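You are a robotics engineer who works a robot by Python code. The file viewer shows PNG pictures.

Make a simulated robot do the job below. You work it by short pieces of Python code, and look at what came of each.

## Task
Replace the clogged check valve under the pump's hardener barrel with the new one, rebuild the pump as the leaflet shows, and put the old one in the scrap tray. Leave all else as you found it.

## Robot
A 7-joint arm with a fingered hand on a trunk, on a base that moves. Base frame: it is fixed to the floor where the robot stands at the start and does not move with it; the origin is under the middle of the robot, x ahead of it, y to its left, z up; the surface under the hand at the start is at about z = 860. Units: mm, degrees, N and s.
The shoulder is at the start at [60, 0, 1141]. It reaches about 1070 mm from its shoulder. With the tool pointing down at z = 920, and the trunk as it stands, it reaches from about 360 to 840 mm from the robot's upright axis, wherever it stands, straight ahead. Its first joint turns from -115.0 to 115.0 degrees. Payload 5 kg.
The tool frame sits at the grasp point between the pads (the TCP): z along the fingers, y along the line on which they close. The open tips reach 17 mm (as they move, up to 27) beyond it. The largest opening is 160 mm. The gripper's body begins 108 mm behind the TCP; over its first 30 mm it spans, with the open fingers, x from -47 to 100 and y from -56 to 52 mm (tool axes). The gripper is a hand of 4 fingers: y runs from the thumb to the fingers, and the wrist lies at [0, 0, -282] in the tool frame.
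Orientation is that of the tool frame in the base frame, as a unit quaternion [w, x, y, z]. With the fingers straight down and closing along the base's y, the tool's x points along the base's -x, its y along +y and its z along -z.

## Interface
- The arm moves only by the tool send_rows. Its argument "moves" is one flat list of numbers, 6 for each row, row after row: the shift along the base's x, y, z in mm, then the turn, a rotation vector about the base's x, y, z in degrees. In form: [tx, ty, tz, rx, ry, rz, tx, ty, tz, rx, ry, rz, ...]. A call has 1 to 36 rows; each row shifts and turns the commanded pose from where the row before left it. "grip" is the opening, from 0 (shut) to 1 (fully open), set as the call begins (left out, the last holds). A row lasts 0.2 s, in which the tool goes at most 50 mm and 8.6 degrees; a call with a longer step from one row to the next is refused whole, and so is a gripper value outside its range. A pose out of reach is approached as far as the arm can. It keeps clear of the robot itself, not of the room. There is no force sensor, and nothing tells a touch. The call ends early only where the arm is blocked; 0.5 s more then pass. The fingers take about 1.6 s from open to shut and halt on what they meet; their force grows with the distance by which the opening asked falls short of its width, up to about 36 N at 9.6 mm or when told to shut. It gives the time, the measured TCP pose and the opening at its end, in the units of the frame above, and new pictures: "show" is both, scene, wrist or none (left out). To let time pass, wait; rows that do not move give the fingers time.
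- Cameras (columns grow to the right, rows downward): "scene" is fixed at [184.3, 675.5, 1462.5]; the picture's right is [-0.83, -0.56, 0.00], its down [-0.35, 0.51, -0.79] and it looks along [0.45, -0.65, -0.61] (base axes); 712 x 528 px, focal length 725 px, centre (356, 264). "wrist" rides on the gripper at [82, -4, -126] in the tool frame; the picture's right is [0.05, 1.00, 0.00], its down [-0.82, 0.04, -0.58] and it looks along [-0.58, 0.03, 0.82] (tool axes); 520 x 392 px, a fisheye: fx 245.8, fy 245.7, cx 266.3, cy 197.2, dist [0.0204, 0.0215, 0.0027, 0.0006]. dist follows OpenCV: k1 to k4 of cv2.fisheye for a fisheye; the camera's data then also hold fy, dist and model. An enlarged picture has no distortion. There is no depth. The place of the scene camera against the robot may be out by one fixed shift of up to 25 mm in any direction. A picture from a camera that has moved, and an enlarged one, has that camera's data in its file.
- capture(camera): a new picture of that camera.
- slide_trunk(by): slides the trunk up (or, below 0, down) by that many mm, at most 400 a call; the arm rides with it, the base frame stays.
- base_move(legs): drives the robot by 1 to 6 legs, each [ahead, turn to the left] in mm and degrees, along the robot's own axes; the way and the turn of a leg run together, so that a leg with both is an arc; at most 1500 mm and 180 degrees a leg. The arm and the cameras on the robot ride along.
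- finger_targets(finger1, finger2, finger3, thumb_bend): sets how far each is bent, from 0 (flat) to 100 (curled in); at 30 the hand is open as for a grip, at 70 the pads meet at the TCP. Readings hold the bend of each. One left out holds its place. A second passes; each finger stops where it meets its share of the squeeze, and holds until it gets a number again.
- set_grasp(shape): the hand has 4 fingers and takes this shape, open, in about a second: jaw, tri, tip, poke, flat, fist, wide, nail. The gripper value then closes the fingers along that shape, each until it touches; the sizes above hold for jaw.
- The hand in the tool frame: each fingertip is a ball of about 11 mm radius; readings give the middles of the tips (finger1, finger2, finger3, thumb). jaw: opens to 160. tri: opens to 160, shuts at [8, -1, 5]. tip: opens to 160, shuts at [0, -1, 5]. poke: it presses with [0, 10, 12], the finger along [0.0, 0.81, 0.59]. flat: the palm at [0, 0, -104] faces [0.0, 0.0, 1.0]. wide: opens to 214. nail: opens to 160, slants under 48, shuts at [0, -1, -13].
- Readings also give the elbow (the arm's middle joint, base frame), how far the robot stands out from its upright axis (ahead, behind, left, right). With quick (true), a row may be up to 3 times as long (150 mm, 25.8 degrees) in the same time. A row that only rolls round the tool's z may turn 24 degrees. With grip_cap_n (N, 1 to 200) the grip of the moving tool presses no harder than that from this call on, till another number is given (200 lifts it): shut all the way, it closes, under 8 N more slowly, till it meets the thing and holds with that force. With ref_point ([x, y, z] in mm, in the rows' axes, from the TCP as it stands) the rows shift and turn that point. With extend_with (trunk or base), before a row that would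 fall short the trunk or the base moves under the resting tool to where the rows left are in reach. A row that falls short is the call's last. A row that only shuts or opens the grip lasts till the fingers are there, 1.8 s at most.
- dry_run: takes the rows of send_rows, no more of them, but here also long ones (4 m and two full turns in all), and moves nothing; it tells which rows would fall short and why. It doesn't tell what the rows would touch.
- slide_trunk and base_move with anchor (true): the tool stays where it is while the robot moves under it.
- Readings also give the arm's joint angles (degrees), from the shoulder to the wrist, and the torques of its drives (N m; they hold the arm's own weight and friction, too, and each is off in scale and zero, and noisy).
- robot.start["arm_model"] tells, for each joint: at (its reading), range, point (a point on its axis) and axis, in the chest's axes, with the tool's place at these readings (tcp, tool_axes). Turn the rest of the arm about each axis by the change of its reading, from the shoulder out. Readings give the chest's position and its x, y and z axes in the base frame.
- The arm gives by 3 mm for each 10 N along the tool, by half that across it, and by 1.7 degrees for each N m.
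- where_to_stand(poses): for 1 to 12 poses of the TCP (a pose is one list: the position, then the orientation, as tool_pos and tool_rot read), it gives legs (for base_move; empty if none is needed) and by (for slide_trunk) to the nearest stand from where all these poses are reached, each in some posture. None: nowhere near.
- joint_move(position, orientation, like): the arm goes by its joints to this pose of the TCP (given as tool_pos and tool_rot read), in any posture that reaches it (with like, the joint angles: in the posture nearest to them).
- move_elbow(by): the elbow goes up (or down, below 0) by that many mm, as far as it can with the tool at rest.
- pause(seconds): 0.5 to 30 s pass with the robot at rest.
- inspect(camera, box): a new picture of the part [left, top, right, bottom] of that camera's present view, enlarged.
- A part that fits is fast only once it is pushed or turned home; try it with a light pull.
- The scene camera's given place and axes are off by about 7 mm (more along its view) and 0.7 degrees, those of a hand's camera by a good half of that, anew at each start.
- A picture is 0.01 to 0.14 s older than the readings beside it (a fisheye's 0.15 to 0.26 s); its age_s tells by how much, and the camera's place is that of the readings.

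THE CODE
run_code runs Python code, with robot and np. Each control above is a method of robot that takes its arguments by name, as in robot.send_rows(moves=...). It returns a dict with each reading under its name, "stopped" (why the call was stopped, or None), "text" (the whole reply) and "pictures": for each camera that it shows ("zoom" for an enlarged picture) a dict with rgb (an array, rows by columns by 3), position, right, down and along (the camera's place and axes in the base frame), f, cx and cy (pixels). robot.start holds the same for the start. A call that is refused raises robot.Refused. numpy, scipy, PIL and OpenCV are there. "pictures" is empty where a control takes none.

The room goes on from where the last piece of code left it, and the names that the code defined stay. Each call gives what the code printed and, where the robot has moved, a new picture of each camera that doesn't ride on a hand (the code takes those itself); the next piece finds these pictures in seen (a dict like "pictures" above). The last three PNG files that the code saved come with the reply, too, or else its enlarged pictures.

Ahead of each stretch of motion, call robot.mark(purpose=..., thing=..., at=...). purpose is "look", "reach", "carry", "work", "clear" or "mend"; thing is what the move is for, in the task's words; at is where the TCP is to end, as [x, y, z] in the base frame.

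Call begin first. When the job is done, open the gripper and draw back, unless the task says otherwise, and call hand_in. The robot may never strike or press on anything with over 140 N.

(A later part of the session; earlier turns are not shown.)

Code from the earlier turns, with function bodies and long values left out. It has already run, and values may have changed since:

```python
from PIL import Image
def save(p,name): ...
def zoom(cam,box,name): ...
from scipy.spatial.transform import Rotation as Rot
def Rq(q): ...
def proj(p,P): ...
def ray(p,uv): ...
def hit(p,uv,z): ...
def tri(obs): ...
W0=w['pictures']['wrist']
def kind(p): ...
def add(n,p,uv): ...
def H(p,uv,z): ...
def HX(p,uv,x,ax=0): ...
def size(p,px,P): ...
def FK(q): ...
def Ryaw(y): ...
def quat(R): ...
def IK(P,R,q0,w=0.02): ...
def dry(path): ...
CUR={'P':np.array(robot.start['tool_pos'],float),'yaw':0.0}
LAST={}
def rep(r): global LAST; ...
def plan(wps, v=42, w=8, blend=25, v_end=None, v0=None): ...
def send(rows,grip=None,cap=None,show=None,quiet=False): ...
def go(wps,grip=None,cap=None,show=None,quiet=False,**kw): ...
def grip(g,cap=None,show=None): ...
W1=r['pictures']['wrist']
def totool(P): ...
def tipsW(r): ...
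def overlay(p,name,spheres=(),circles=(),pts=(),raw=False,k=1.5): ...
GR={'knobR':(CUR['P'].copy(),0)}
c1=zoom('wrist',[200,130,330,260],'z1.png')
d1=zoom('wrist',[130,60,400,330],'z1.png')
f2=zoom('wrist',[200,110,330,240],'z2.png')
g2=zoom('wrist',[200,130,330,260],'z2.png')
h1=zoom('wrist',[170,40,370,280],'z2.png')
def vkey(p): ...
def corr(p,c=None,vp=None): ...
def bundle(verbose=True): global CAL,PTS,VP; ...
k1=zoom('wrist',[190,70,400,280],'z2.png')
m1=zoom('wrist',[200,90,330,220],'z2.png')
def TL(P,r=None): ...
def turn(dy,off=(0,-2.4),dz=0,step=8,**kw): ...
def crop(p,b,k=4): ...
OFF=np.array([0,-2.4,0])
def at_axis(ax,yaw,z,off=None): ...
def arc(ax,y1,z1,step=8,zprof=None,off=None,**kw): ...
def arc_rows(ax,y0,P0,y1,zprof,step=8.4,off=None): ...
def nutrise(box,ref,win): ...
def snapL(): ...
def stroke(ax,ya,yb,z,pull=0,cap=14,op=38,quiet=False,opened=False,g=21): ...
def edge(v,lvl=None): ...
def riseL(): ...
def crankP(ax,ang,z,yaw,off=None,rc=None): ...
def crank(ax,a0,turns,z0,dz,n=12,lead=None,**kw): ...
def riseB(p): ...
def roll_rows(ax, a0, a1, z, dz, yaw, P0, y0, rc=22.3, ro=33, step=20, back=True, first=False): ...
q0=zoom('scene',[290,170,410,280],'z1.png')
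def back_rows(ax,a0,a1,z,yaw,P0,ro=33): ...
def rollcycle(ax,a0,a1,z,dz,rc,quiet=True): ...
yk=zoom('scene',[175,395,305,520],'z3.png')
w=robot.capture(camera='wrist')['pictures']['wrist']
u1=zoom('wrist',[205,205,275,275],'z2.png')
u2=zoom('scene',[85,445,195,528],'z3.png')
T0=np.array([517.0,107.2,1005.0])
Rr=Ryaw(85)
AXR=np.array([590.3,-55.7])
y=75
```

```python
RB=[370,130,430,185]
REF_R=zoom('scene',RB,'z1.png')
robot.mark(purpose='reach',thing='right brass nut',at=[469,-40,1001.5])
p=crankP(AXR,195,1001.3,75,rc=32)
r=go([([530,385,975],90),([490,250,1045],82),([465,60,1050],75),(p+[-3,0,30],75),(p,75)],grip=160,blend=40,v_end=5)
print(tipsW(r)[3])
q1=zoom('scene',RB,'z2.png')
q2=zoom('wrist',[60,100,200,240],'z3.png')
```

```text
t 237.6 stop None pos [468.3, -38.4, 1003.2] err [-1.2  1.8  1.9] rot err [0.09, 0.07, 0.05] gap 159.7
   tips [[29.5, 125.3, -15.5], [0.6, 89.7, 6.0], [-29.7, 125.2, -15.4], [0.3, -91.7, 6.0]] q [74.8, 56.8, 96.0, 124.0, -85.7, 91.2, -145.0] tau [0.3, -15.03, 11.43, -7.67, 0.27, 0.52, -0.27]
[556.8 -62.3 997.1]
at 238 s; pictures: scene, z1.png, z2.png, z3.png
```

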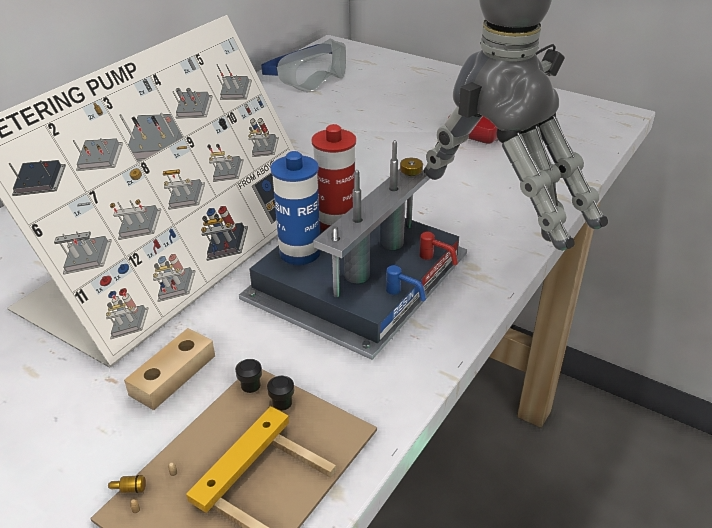

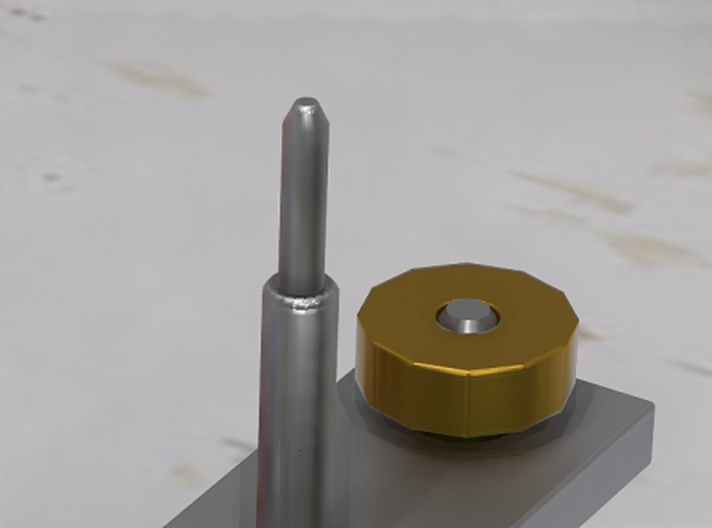

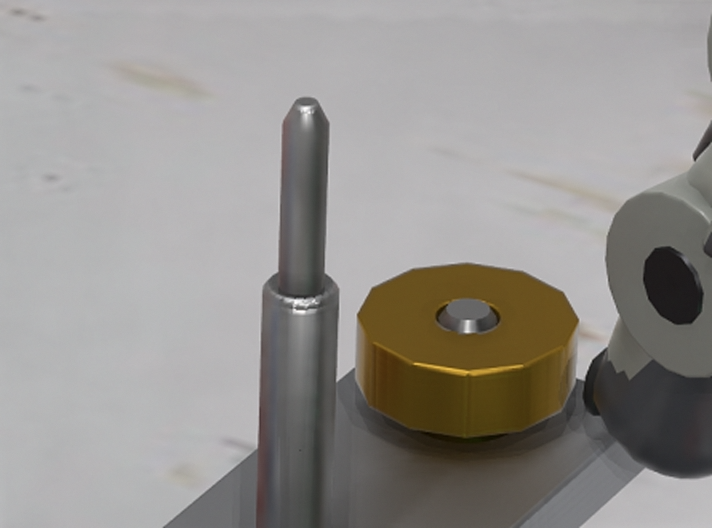

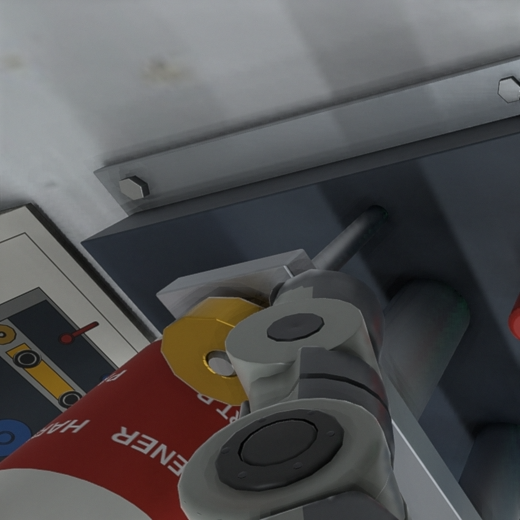

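```python
def riseR():
    p=robot.inspect(camera='scene',box=RB)['pictures']['zoom']
    return riseRp(p),crop(p,(340,215,600,460),1.3)
def riseRp(p):
    a=p['rgb'][:,461:474].astype(float).mean(1);y=a[:,0]-a[:,2]
    # front edge of the hole: first non-brass/dark row going up from the top face
    k=345 if 'h_last' not in globals() else int(345-h_last/0.156)
    ref=np.median(y[k-3:k+3]);lv=ref*0.6
    while y[k]>lv and k>250:k-=1
    e=k+(lv-y[k])/(y[k+1]-y[k])
    return round((333.6-e)*0.156,2)
print(riseRp(REF_R))
TH=np.array([0,-92.3,0])
robot.mark(purpose='work',thing='right brass nut',at=[469,-40,1003])
r=rollcycle(AXR,195,380,1002.0,0.6,19.0,False)
h,im=riseR();print(h);Image.fromarray(im).save('z1.png')
```

```text
-0.04
t 241.6 stop None pos [472.2, -37.6, 1004.1] err [1.  2.2 1.5] rot err [0.0, 0.0, 0.05] gap 159.7
   tips [[29.5, 125.3, -15.5], [0.6, 89.7, 6.0], [-29.7, 125.2, -15.4], [-0.2, -93.3, 4.2]] q [74.7, 56.6, 95.9, 123.8, -85.8, 91.1, -144.9] tau [-0.36, -14.21, 11.55, -7.85, 0.29, 0.54, -0.3]
0.5
at 242 s; pictures: scene, z1.png
```

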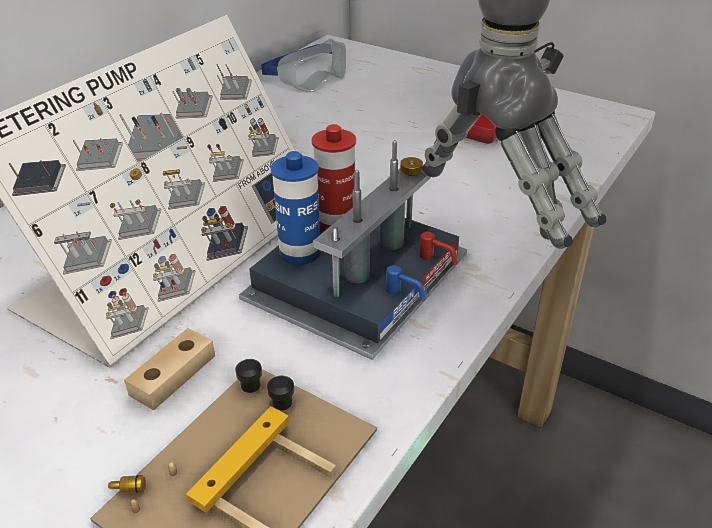

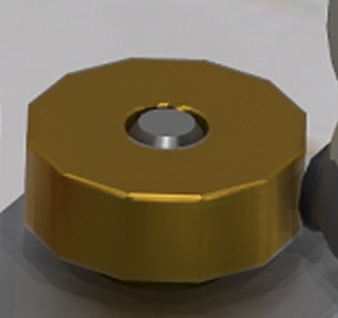

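```python
ims=[];h_last=h
for k in range(7):
    r=rollcycle(AXR,195,380,1001.7+0.7*h_last,0.6,20.0)
    h,im=riseR();print(r['time'],h);ims.append(im)
    d=h-h_last;h_last=h
    if h>4.3 or d<0.15: break
Image.fromarray(np.hstack(ims)).save('z1.png')
```

```text
245.6 1.03
249.7 1.51
253.8 1.9
257.9 2.58
262.0 3.07
265.9 3.48
270.0 4.2
at 270 s; pictures: scene
```

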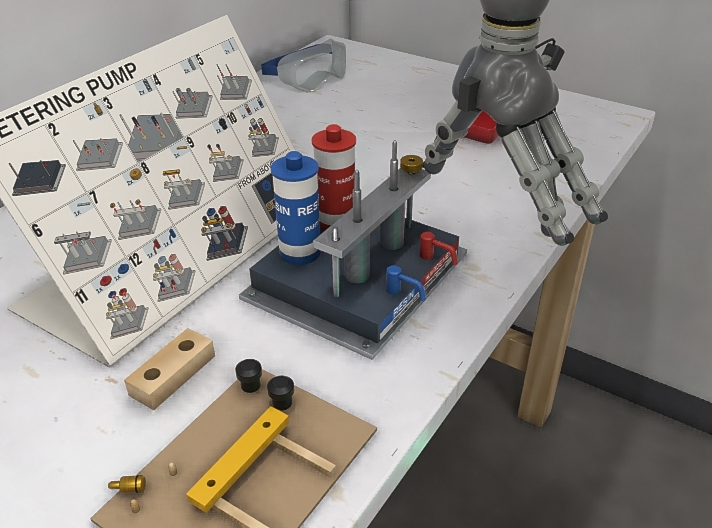

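```python
r=rollcycle(AXR,195,380,1004.7,0.2,20.5)
h,im=riseR();print(r['time'],h)
q1=zoom('scene',RB,'z1.png')
q2=zoom('wrist',[70,140,170,230],'z2.png')
```

```text
274.0 4.46
at 274 s; pictures: scene, z1.png, z2.png
```

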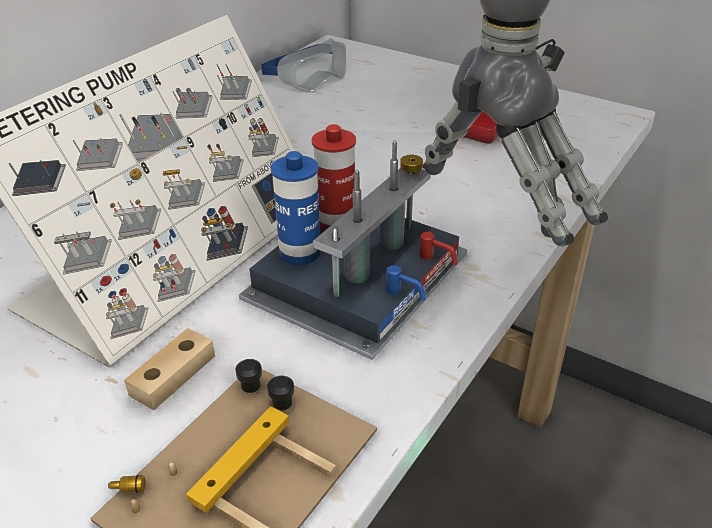

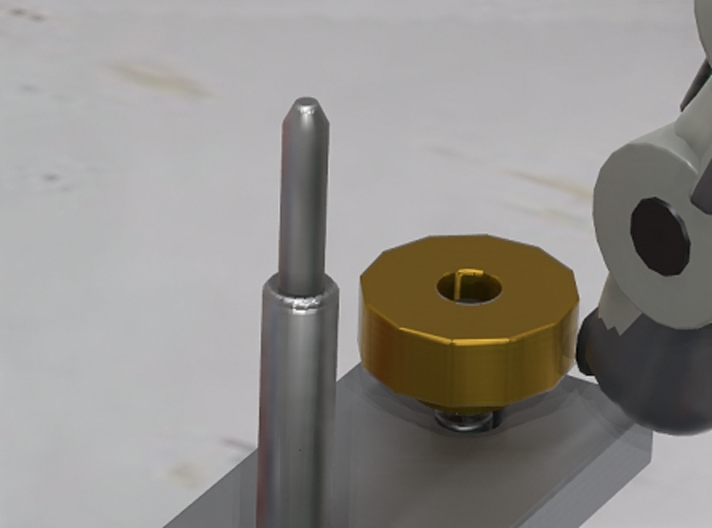

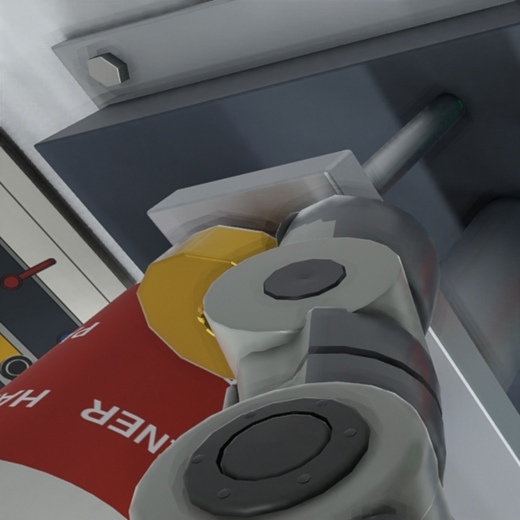

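```python
def flats(p,uvs,z):
    V=np.array([H(p,uv,z) for uv in uvs]);c=V.mean(0)
    a=np.arctan2(V[:,1]-c[1],V[:,0]-c[0]);ph=np.degrees(np.angle(np.exp(12j*a).sum()))/12
    return c,np.hypot(*(V-c)[:,:2].T).mean(),(ph+15)%30
c,rad,fl=flats(q1,[(398,329),(449,340),(504,338),(552,323),(579,298),(571,270),(537,247),(487,234),(432,236),(385,252),(359,278),(366,306)],1004.7)
print(c,rad,fl)
c2,rad2,fl2=flats(u1,[(169,329),(217,331),(269,349),(298,383),(300,418),(275,447),(229,461),(177,460),(131,440),(102,410),(97,376),(123,346)],875.5)
print(c2,rad2,fl2)
```

```text
[ 590.7  -55.9 1004.7] 14.705177870582768 7.021974660750739
[562.5 504.3 875.5] 14.737206389205118 1.5880673336583175
at 274 s; pictures: none, as the robot has not moved
```

```python
AXR2=np.array([590.5,-55.8])
p=at_axis(AXR2,67,1003.8)
robot.mark(purpose='reach',thing='right brass nut',at=[float(v) for v in p])
r=go([(CUR['P']+[-2,-2,34],75),(p+[0,0,34],67),(p,67)],v=17,v0=8,v_end=2,grip=38,blend=12)
n1=zoom('wrist',[200,120,330,250],'z1.png')
```

```text
t 277.5 stop None pos [588.8, -52.1, 1008.4] err [0.5 2.8 4.6] rot err [0.22, -0.13, -0.1] gap 39.1
   tips [[30.1, 121.8, -12.0], [-0.1, 29.3, 6.1], [-29.5, 124.9, -14.5], [-0.4, -31.7, 4.2]] q [59.9, 56.6, 83.7, 102.3, -85.8, 93.1, -147.7] tau [0.29, -20.01, 12.74, -7.74, 0.36, 0.46, -0.25]
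at 277 s; pictures: scene, z1.png
```

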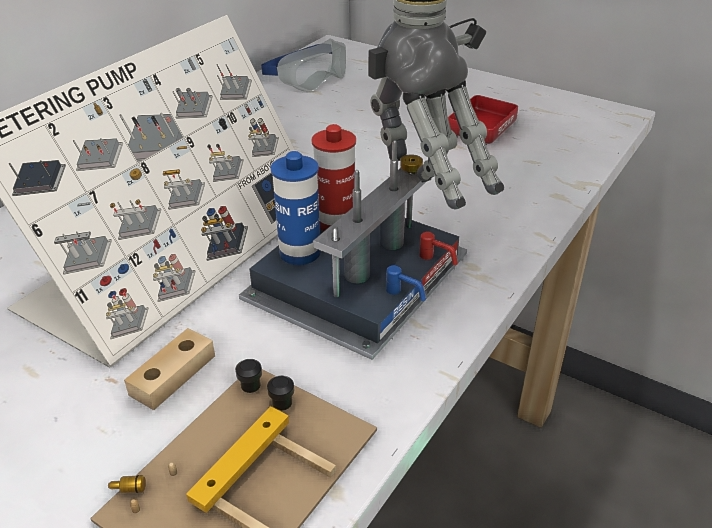

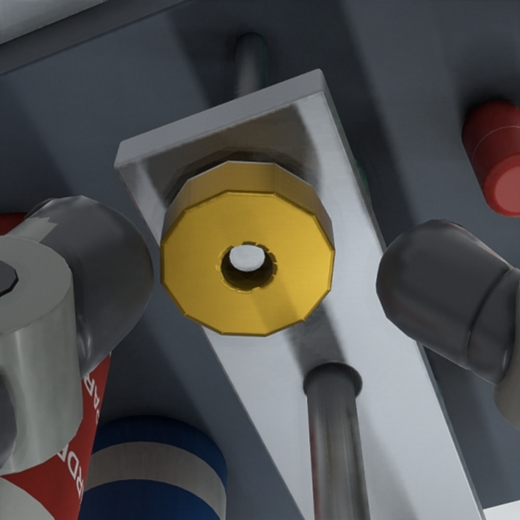

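```python
RT0=Rq(robot.start['tool_rot']);Rw0=np.c_[W0['right'],W0['down'],W0['along']]
CAM_T=RT0.inv().apply(W0['position']-np.array(robot.start['tool_pos']));CAM_R=RT0.inv().as_matrix()@Rw0
def pose(p=None):
    p=p or robot.capture(camera='wrist')['pictures']['wrist']
    R=np.c_[p['right'],p['down'],p['along']]@CAM_R.T
    R=Rot.from_matrix(R);return p['position']-R.apply(CAM_T),R
def inT(p,P):
    T,R=pose(p);return R.inv().apply(np.array(P)-T)
print(pose(n1)[0],pose()[0],CUR['P'])
c,rad,fl=flats(n1,[(227,191),(273,192),(312,214),(334,251),(332,291),(306,322),(266,336),(220,335),(183,315),(162,281),(162,240),(186,208)],1004.7)
print(c,rad,fl,inT(n1,c))
print(robot.capture(camera='wrist').keys())
```

```text
[ 588.   -53.2 1008.4] [ 588.   -53.2 1008.4] [ 588.3  -54.9 1003.8]
[ 590.1  -55.9 1004.7] 14.909535534632917 6.680380063130789 [ 1.7 -3.   3.6]
dict_keys(['stopped', 'text', 'taken', 'pictures'])
at 277 s; pictures: none, as the robot has not moved
```

```python
r=send(np.array([[0,-0.3,-0.2,0],[0,0,-0.01,0],[0,0,-0.01,0],[0,0,0.02,0]]))
print(TL(c))
```

```text
t 278.8 stop None pos [588.5, -52.0, 1008.8] err [0.2 3.2 5.2] rot err [0.22, -0.13, -0.1] gap 39.5
   tips [[30.2, 117.4, -8.1], [-0.1, 29.3, 6.1], [-29.5, 124.9, -14.5], [-0.4, -31.7, 4.2]] q [59.9, 56.5, 83.8, 102.4, -85.8, 93.1, -147.7] tau [-0.49, -19.7, 11.65, -8.01, 0.21, 0.53, -0.19]
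[ 3.  -3.   4.1]
at 279 s; pictures: scene
```

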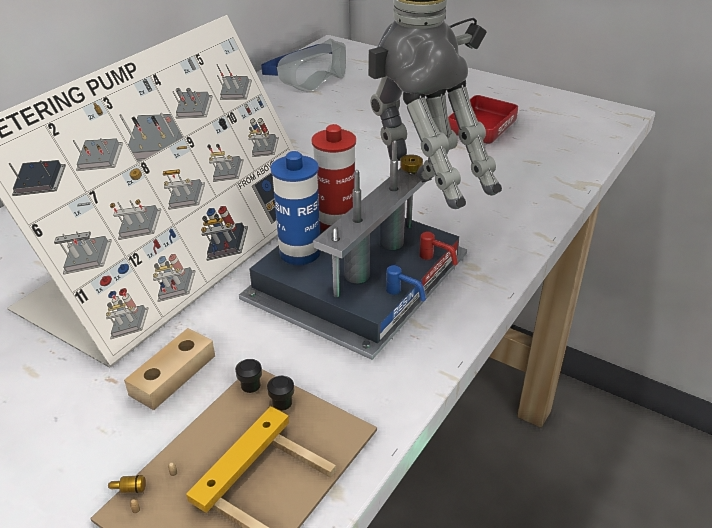

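```python
d=robot.dry_run(moves=[0,0,0,0,0,0]);print(d.keys());print(d['text']);print(tipsW(LAST))
print(LAST['text'])
```

```text
dict_keys(['stopped', 'text', 'every row is in reach', 'fingertips at the last pose, as now bent (base frame)', 'pictures'])
every row is in reach
fingertips at the last pose, as now bent (base frame): [[469.0, -35.0, 1016.0], [561.0, -41.0, 1002.0], [486.0, 23.0, 1022.0], [617.0, -65.0, 1004.0]]
[[ 468.6  -33.8 1016.7]
 [ 561.6  -40.4 1002.7]
 [ 485.2   24.1 1023.4]
 [ 617.8  -64.1 1004.6]]
time: 278.8
tool_pos: [588.5, -52.0, 1008.8]
tool_rot: [0.002, -0.551, 0.834, 0.001]
finger_gap: 39.5
shape: tip
bend: [7.0, 61.0, 2.0, 60.0]
fingertips: [[30.2, 117.4, -8.1], [-0.1, 29.3, 6.1], [-29.5, 124.9, -14.5], [-0.4, -31.7, 4.2]]
joint angles: [59.9, 56.5, 83.8, 102.4, -85.8, 93.1, -147.7]
joint torques: [-0.49, -19.7, 11.65, -8.01, 0.21, 0.53, -0.19]
elbow: [257.8, -262.2, 1350.5]
joints allow a turn about the tool's z of: [340.0, -20.0]
trunk travel left (down, up): [-750.0, 240.0]
robot x, y, heading: [1.1, 0.7, -0.1]
stands out: [671.0, 302.0, 345.0, 351.0]
chest position: [0.1, -0.1, 1141.3]
chest axes: [[1.0, 0.0, -0.0001], [0.0, 1.0, 0.0], [0.0001, 0.0, 1.0]]
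at 279 s; pictures: scene
```

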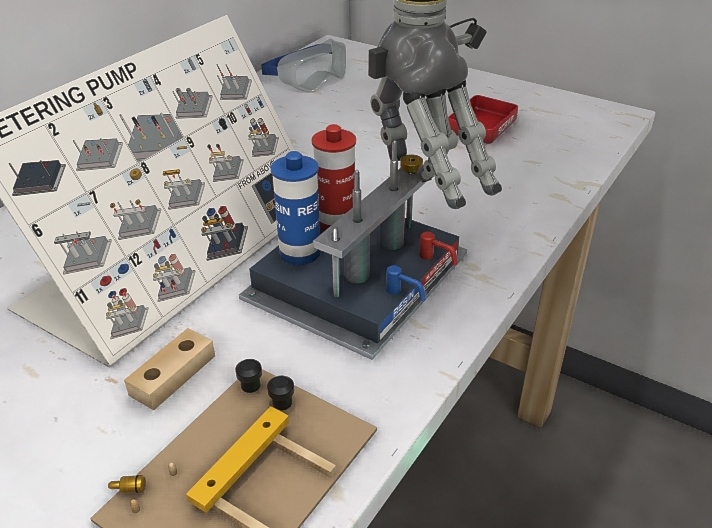

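```python
def sync(verbose=True):
    d=robot.dry_run(moves=[0,0,0,0,0,0])
    t=np.array(d['fingertips at the last pose, as now bent (base frame)'],float)
    P=(t-RCUR().apply(LAST['fingertips'])).mean(0)
    if verbose: print('sync',P-CUR['P'])
    if np.linalg.norm(P-CUR['P'])>0.9: CUR['P']=P
def RCUR(): return Ryaw(CUR['yaw'])
print(CAM_T)
CT=[]
for p_,T_,y_ in [(W1,[592.3,-13.8,1116.5],0),(h1,[589.4,34.6,1074.7],91.3),(m1,[584.8,122.2,1026.0],78),(k1,[533.4,361.9,903.6],91.3),(f2,[588.7,76.5,1086.9],0),(d1,[600.6,269.7,902.8],0),(n1,[588.8,-52.1,1008.4],67),(c1,[591.4,-7.1,1072.9],0),(g2,[556.9,271.1,903.2],0)]:
    CT.append(pose(p_)[1].inv().apply(p_['position']-np.array(T_)))
print(np.array(CT));CAM_T=np.mean(CT+[CAM_T],axis=0);print(CAM_T)
sync()
p=at_axis([590.2,-55.9],67,1003.8)-[0.2,0.8,0.6]
r=go([(p,67)],v=3,v0=2,v_end=1.5)
r=grip(19,cap=8)
GR['nutR']=(np.array(r['tool_pos']),67,4.4)
n1=zoom('wrist',[200,120,330,250],'z1.png')
```

```text
[  81.2   -4.  -126.2]
[[  81.1   -4.5 -125.6]
 [  81.1   -3.8 -125.2]
 [  83.8   -4.1 -126.3]
 [  82.5   -4.2 -124.9]
 [  82.3   -3.6 -124. ]
 [  83.7   -4.4 -126.4]
 [  82.4   -3.7 -126.2]
 [  81.6   -3.1 -124.3]
 [  82.4   -2.8 -126.6]]
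[  82.2   -3.8 -125.6]
sync [0.2 2.3 4.3]
t 279.8 stop None pos [587.0, -57.1, 1002.3] err [-0.8 -1.3 -0.9] rot err [0.22, -0.13, -0.1] gap 39.5
   tips [[29.5, 118.8, -10.3], [-0.1, 29.3, 6.1], [-29.5, 124.9, -14.5], [-0.4, -31.7, 4.2]] q [60.3, 57.3, 83.9, 102.8, -86.6, 93.1, -147.5] tau [0.02, -19.5, 12.39, -7.3, 0.2, 0.41, -0.28]
t 281.5 stop None pos [588.2, -56.0, 1002.8] err [ 0.4 -0.2 -0.4] rot err [0.22, -0.13, -0.1] gap 26.5
   tips [[29.1, 107.7, -1.7], [1.0, 20.3, 4.5], [-29.6, 107.4, -1.2], [0.1, -27.1, 4.1]] q [60.3, 57.3, 83.9, 102.7, -86.6, 93.1, -147.6] tau [-0.85, -19.58, 12.02, -6.05, 0.94, 1.05, -0.23]
at 282 s; pictures: scene, z1.png
```

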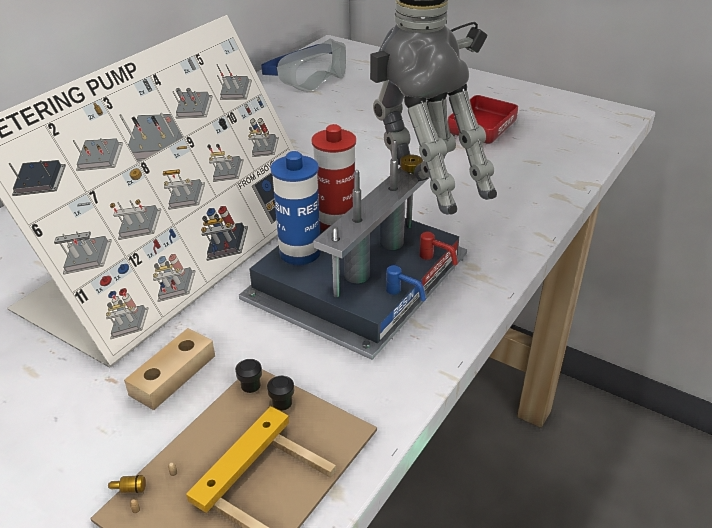

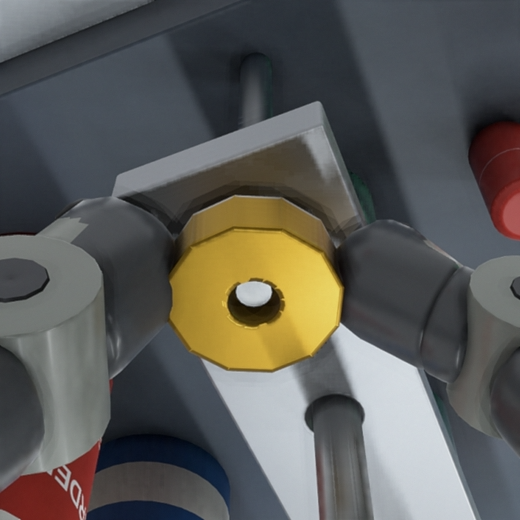

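```python
print(inT(n1,H(n1,(256,300),1004.7)),pose(n1)[0])
robot.mark(purpose='carry',thing='right brass nut',at=[590,-205,880])
r=go([(CUR['P']+[0,0,26],67)],v=8,v0=3,v_end=6)
n2=zoom('wrist',[200,120,330,250],'z2.png')
n3=zoom('scene',[370,110,450,185],'z3.png')
```

```text
[ 0.4 -1.2 -1.9] [ 588.9  -56.3 1002.8]
t 283.0 stop None pos [586.2, -55.9, 1030.1] err [-1.6 -0.1  0.9] rot err [0.22, -0.13, -0.1] gap 18.3
   tips [[29.8, 117.2, -9.2], [-0.2, 17.1, 6.1], [-29.1, 117.2, -9.2], [0.1, -21.3, 3.2]] q [60.7, 55.0, 85.2, 101.2, -84.7, 95.2, -149.9] tau [-0.11, -19.93, 11.84, -8.25, 0.36, 0.43, -0.22]
at 283 s; pictures: scene, z2.png, z3.png
```

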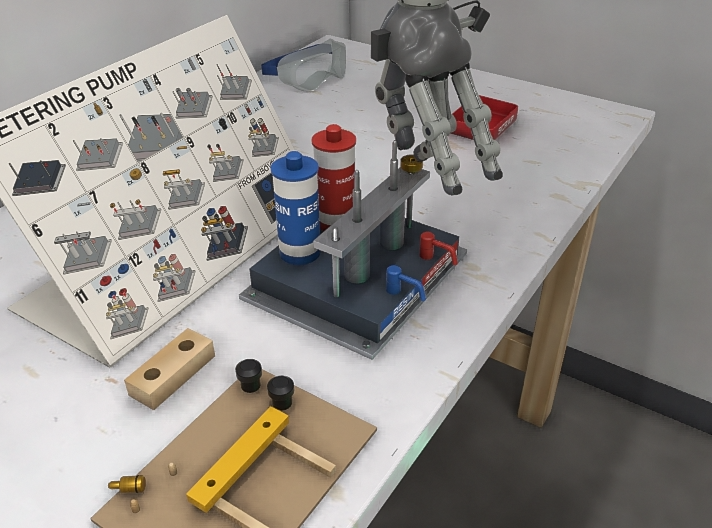

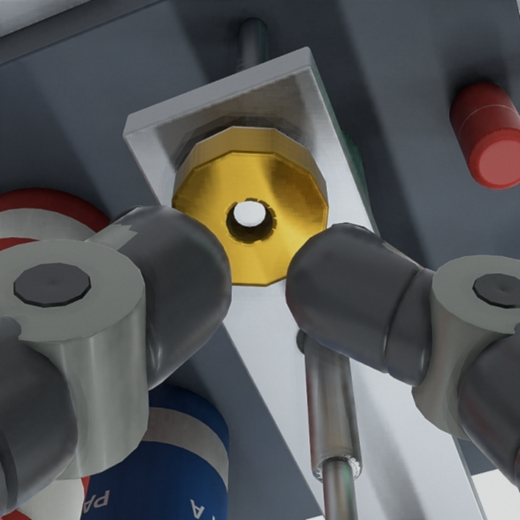

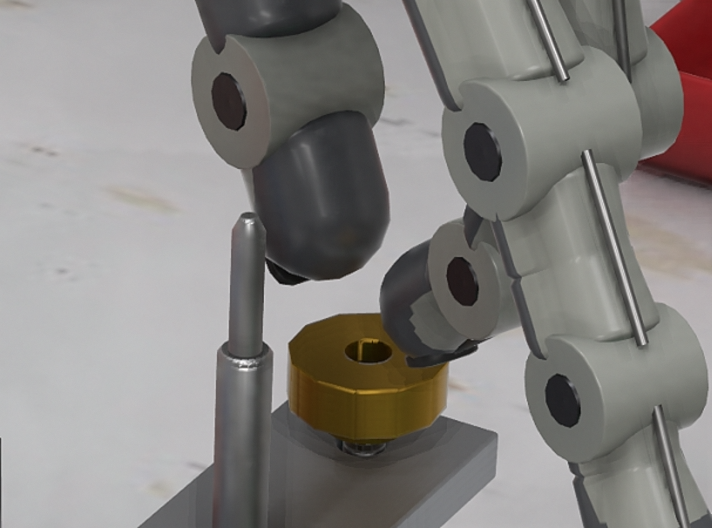

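```python
h,im=riseR();print(h)
c,rad,fl=flats(n2,[(235,152),(272,154),(305,173),(325,204)],1004.7)
q1=zoom('scene',RB,'z1.png')
robot.mark(purpose='mend',thing='right brass nut',at=[588.5,-54,1004])
p=at_axis([590.4,-56.1],37,1003.6)
r=go([(p+[0,0,24],37),(p,37)],v=12,v0=6,v_end=2,grip=38,blend=4,w=8)
n1=zoom('wrist',[200,120,330,250],'z2.png')
```

```text
4.44
t 285.3 stop None pos [587.9, -53.1, 1003.9] err [-1.1  1.1  0.3] rot err [0.07, -0.22, -0.02] gap 38.2
   tips [[30.6, 123.9, -15.1], [0.1, 28.5, 5.3], [-30.2, 124.7, -14.7], [0.4, -31.2, 4.2]] q [59.6, 56.3, 82.9, 102.4, -85.3, 92.3, -117.5] tau [-0.02, -19.53, 12.36, -7.95, 0.35, 0.25, -0.19]
at 285 s; pictures: scene, z1.png, z2.png
```

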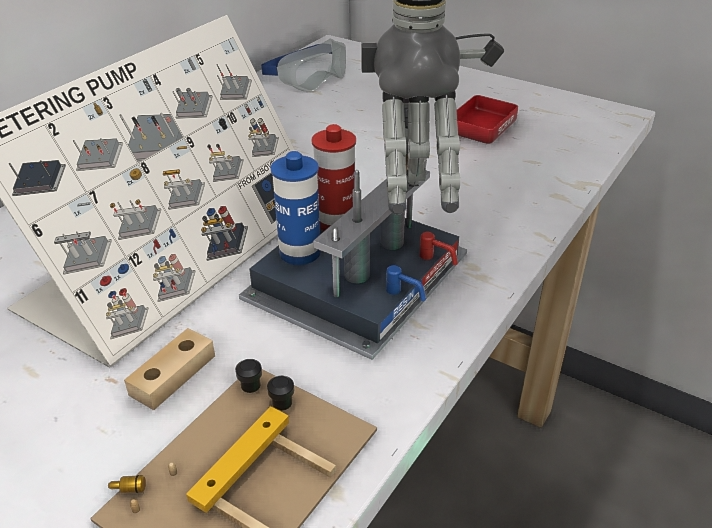

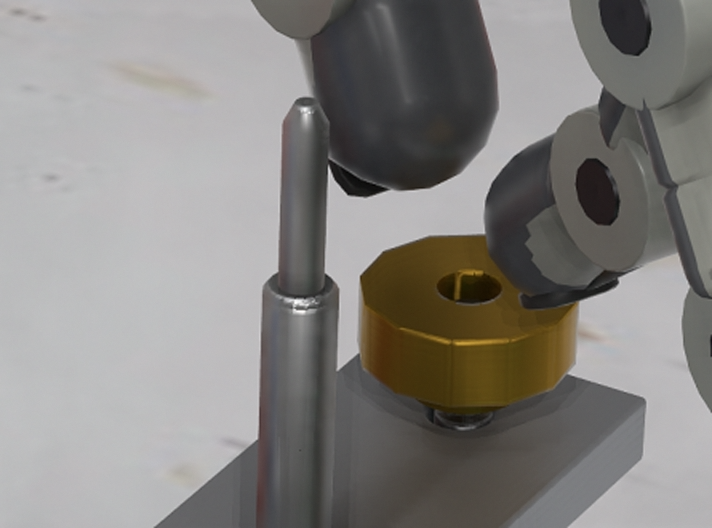

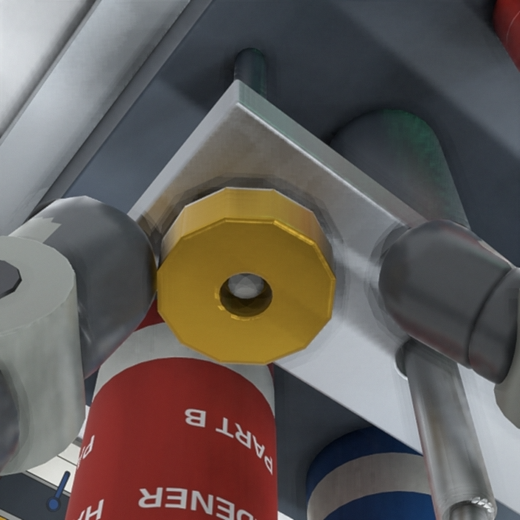

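```python
cN=H(n1,(246,296),1004.7);print(cN,inT(n1,cN),pose(n1)[0])
sync()
r=send(np.array([[0.6,-0.9,0,0]]),quiet=True)
r=grip(19,cap=12)
AXR3=(CUR['P']+RCUR().apply(OFF))[:2]
r=send(arc_rows(AXR3,37,CUR['P'].copy(),80,([0,0.4,1],[CUR['P'][2],CUR['P'][2],CUR['P'][2]+3.5]),step=6))
n2=zoom('wrist',[200,120,330,250],'z2.png')
q1=zoom('scene',RB,'z1.png')
```

```text
[ 588.8  -56.8 1004.7] [ 1.6 -2.9 -2.5] [ 588.3  -53.6 1002.2]
sync [-0.3  0.2 -0.7]
t 287.2 stop None pos [589.1, -55.1, 1002.9] err [-0.5 -0.  -0.7] rot err [0.07, -0.22, -0.02] gap 27.8
   tips [[29.5, 109.3, -3.3], [0.4, 19.6, 5.4], [-30.7, 110.4, -3.4], [0.7, -27.4, 3.1]] q [59.7, 56.4, 82.8, 102.3, -85.4, 92.2, -117.6] tau [-1.04, -19.99, 12.58, -7.66, 0.72, 0.55, -0.17]
t 289.2 stop None pos [588.2, -55.9, 1003.6] err [-0.4  0.7 -3.5] rot err [0.01, 0.16, 0.02] gap 26.8
   tips [[28.9, 95.5, 5.3], [0.4, 19.6, 5.4], [-30.3, 95.2, 4.8], [0.2, -26.7, 3.1]] q [60.2, 57.3, 83.9, 102.4, -86.6, 93.5, -160.9] tau [0.44, -21.27, 14.14, -8.26, 0.31, 1.0, -0.37]
at 289 s; pictures: scene, z2.png, z1.png
```

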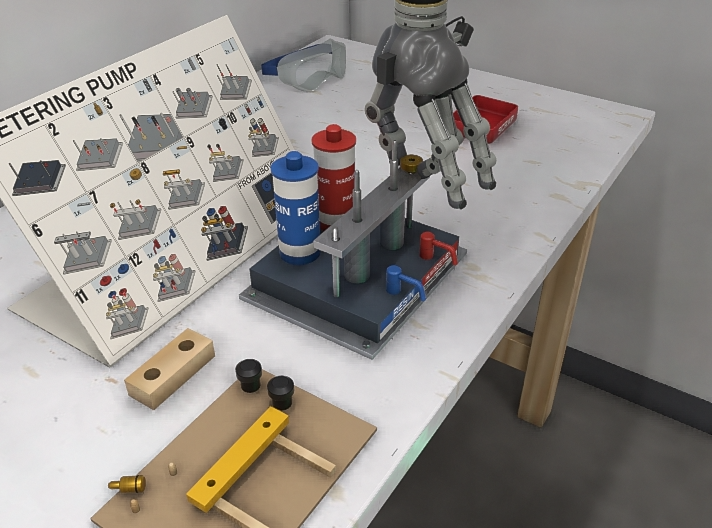

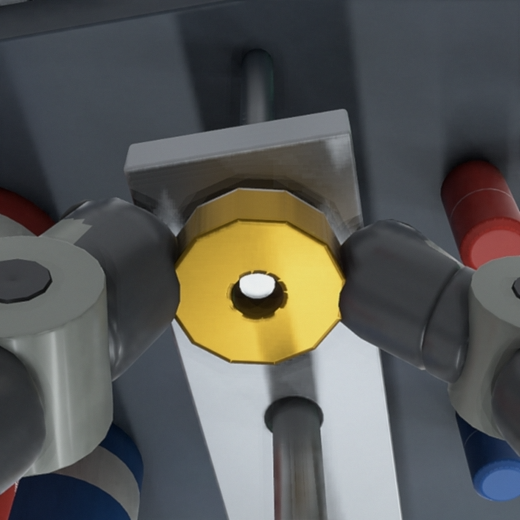

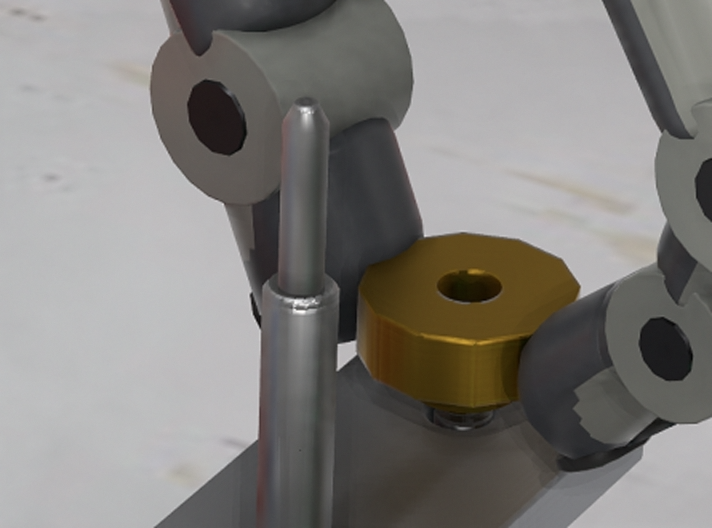

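```python
h_last=4.5;h,im=riseR();print(h);ims=[im]
send(np.array([[0,0,-3,0]]),quiet=True)
for k in range(3):
    r=stroke(AXR3,35,80,1003.8,pull=3.5,cap=12,g=19)
    h_last=h;h,im=riseR();ims.append(im);print('rise',h)
    if h>h_last+0.7 or r['tool_pos'][2]>1006.2: break
Image.fromarray(np.hstack(ims)).save('z1.png')
n2=zoom('wrist',[200,120,330,250],'z2.png')
```

```text
4.7
t 295.8 z0 1003.3 27.7 z 1004.6 err [-1.3  0.1 -2.7] gap 27.2 tau [0.63, -20.78, 12.86, -9.2, 0.31, 1.0, -0.34] [0.7, 20.2, 4.9] [0.1, -27.0, 4.1]
rise 4.75
t 301.5 z0 1002.5 29.5 z 1003.5 err [ 0.5 -0.1 -3.8] gap 27.9 tau [-1.55, -21.72, 14.61, -9.11, 0.88, 0.83, -0.28] [0.6, 20.9, 5.2] [0.3, -27.9, 4.0]
rise 5.12
t 307.9 z0 1002.1 27.7 z 1006.2 err [ 0.6 -0.1 -1.1] gap 26.4 tau [-1.74, -19.22, 12.81, -7.77, 0.95, 0.59, -0.23] [1.2, 20.5, 5.5] [0.5, -25.7, 3.7]
rise 7.76
at 308 s; pictures: scene, z1.png, z2.png
```

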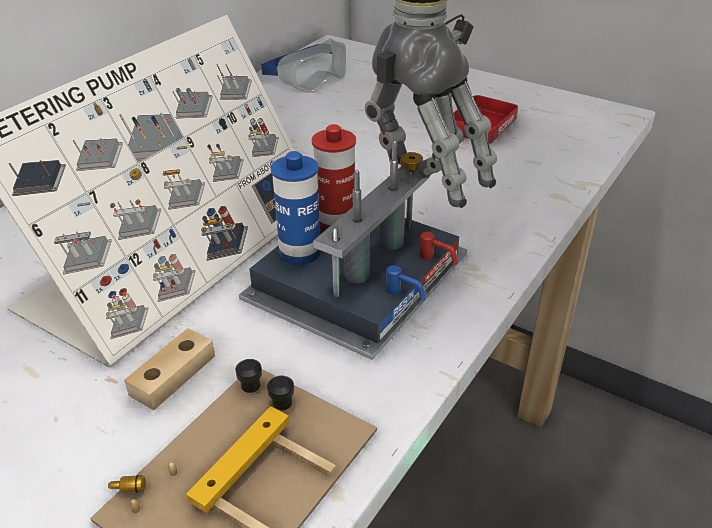

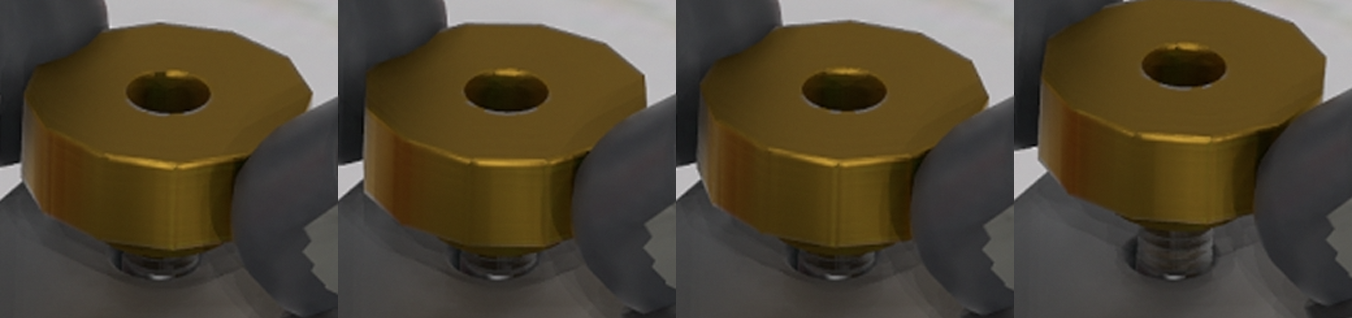

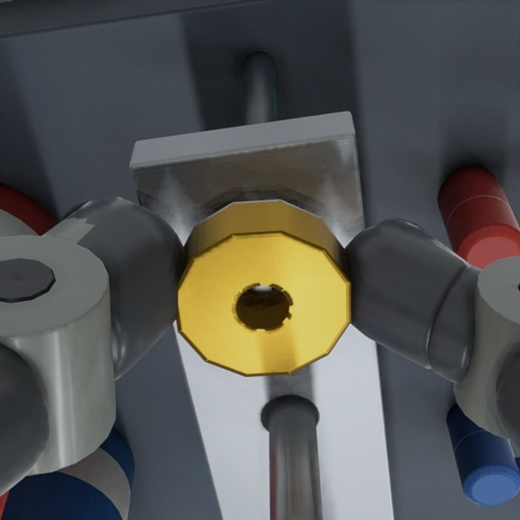

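```python
robot.mark(purpose='carry',thing='right brass nut',at=[590,-205,880])
r=go([(CUR['P']+[0,0,20],80)],v=7,v0=3,v_end=5)
n3=zoom('wrist',[200,120,330,250],'z1.png')
n4=zoom('scene',[370,110,450,185],'z2.png')
```

```text
t 309.2 stop None pos [588.3, -56.2, 1026.8] err [-0.3  0.4 -0.5] rot err [-0.16, 0.01, 0.02] gap 25.9
   tips [[30.1, 94.3, 3.6], [0.2, 22.5, 6.2], [-29.7, 93.8, 4.6], [0.5, -25.7, 3.7]] q [60.3, 55.5, 85.2, 101.0, -85.6, 95.8, -162.9] tau [-0.51, -19.78, 12.24, -8.4, 0.16, 0.49, -0.26]
at 309 s; pictures: scene, z1.png, z2.png
```

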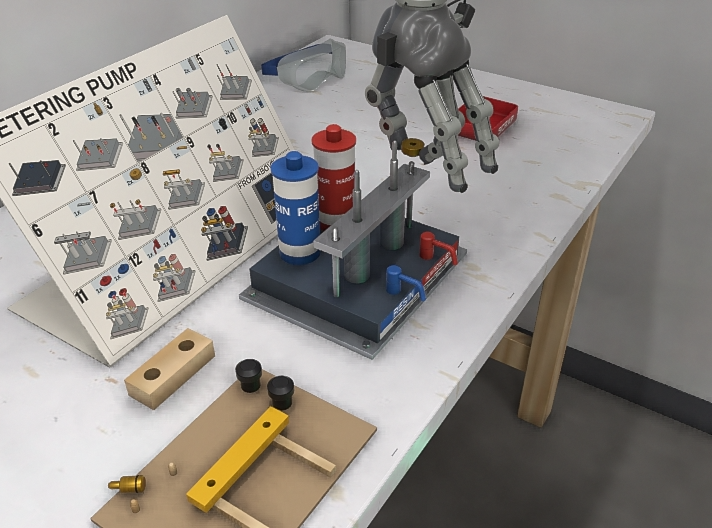

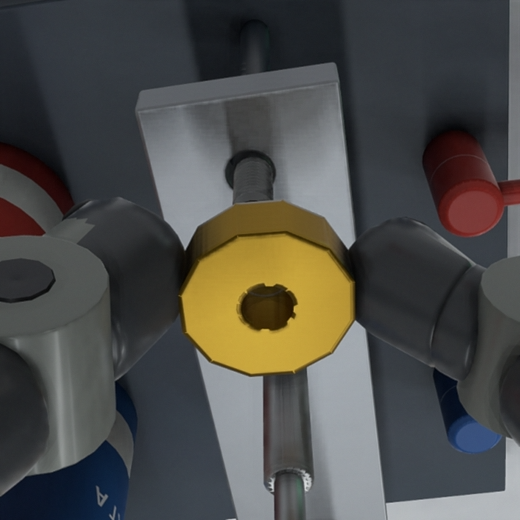

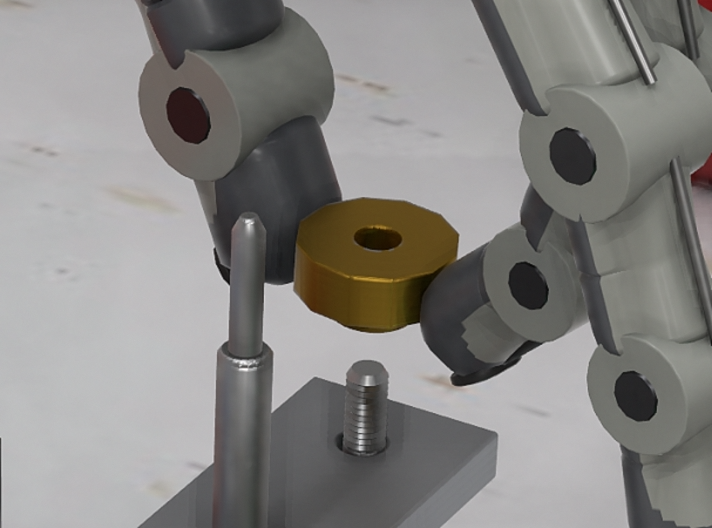

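```python
OFF=np.array([0,-1.2,0])
r=go([([590,-130,1022],66),([590,-205,960],55),([590,-205,890],55)],v=26,v0=6,v_end=5,blend=35,w=5)
n3=zoom('wrist',[200,120,330,250],'z1.png')
n4=zoom('scene',[410,120,520,220],'z2.png')
```

```text
t 312.2 stop None pos [589.9, -204.2, 888.7] err [-0.1  0.8 -1.3] rot err [-0.1, -0.05, -0.08] gap 26.4
   tips [[29.3, 96.6, 3.7], [0.2, 22.5, 6.2], [-29.6, 96.9, 3.6], [0.5, -25.7, 3.7]] q [68.2, 66.6, 73.4, 98.6, -92.6, 84.8, -146.3] tau [-0.49, -24.22, 13.1, -5.91, 0.3, 0.35, -0.14]
at 312 s; pictures: scene, z1.png, z2.png
```

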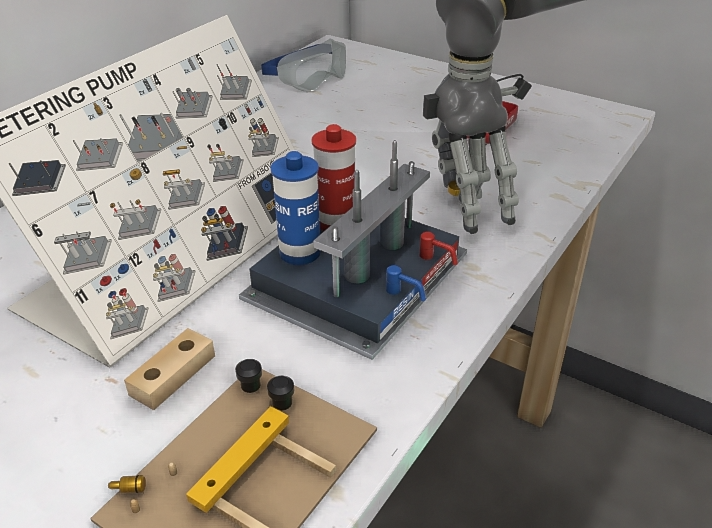

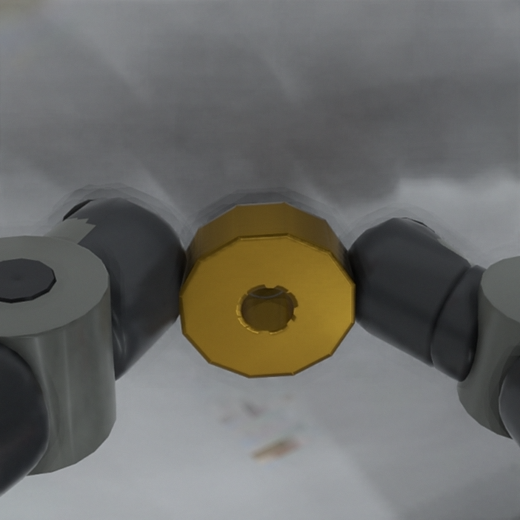

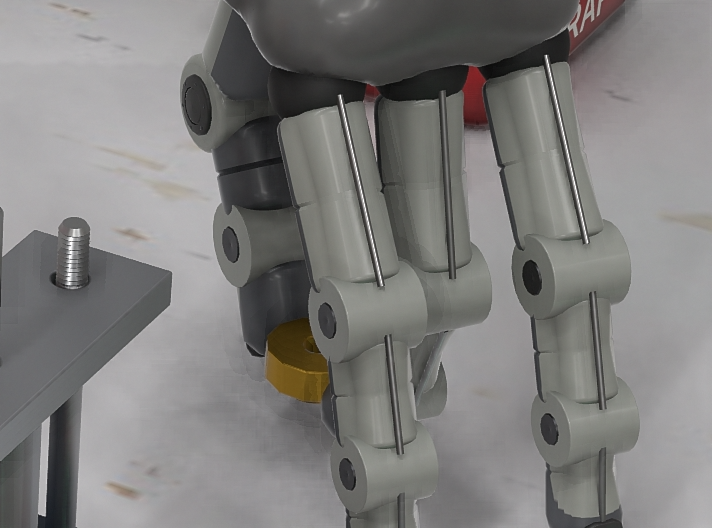

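```python
r=go([([590,-205,878.8],55)],v=4,v0=4,v_end=1.5)
robot.mark(purpose='clear',thing='right brass nut',at=[590,-205,960])
r=grip(40)
n3=zoom('wrist',[200,120,330,250],'z1.png')
r=go([([590,-205,930],55),([560,-150,1060],65)],v0=8,blend=30)
n4=zoom('scene',[420,160,490,215],'z2.png')
REF_plate=zoom('scene',[305,130,445,265],'z3.png')
```

```text
t 313.4 stop None pos [589.4, -205.0, 880.2] err [-0.6  0.   1.4] rot err [-0.1, -0.05, -0.08] gap 26.4
   tips [[30.0, 96.4, 3.6], [0.2, 22.5, 6.2], [-29.6, 96.9, 3.6], [0.5, -25.7, 3.7]] q [67.9, 67.3, 72.5, 98.7, -93.0, 83.7, -145.5] tau [-0.13, -23.17, 12.79, -5.55, 0.33, 0.29, -0.25]
t 314.9 stop None pos [589.4, -205.1, 880.1] err [-0.6 -0.1  1.3] rot err [-0.1, -0.05, -0.08] gap 39.2
   tips [[29.9, 120.9, -11.5], [-0.1, 30.1, 5.8], [-29.8, 123.8, -13.9], [-0.3, -32.2, 4.2]] q [68.0, 67.3, 72.5, 98.7, -93.0, 83.7, -145.6] tau [0.61, -23.27, 12.24, -5.34, 0.22, 0.36, -0.29]
t 317.1 stop None pos [558.2, -149.6, 1059.5] err [-1.8  0.4 -0.5] rot err [0.04, 0.16, 0.09] gap 39.3
   tips [[29.9, 124.3, -15.1], [0.2, 30.5, 4.9], [-29.9, 121.5, -13.7], [-0.3, -32.2, 4.2]] q [72.6, 52.5, 87.5, 100.6, -83.2, 98.3, -160.8] tau [-0.52, -18.8, 10.92, -8.71, 0.33, 0.62, -0.17]
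at 317 s; pictures: scene, z1.png, z2.png, z3.png
```

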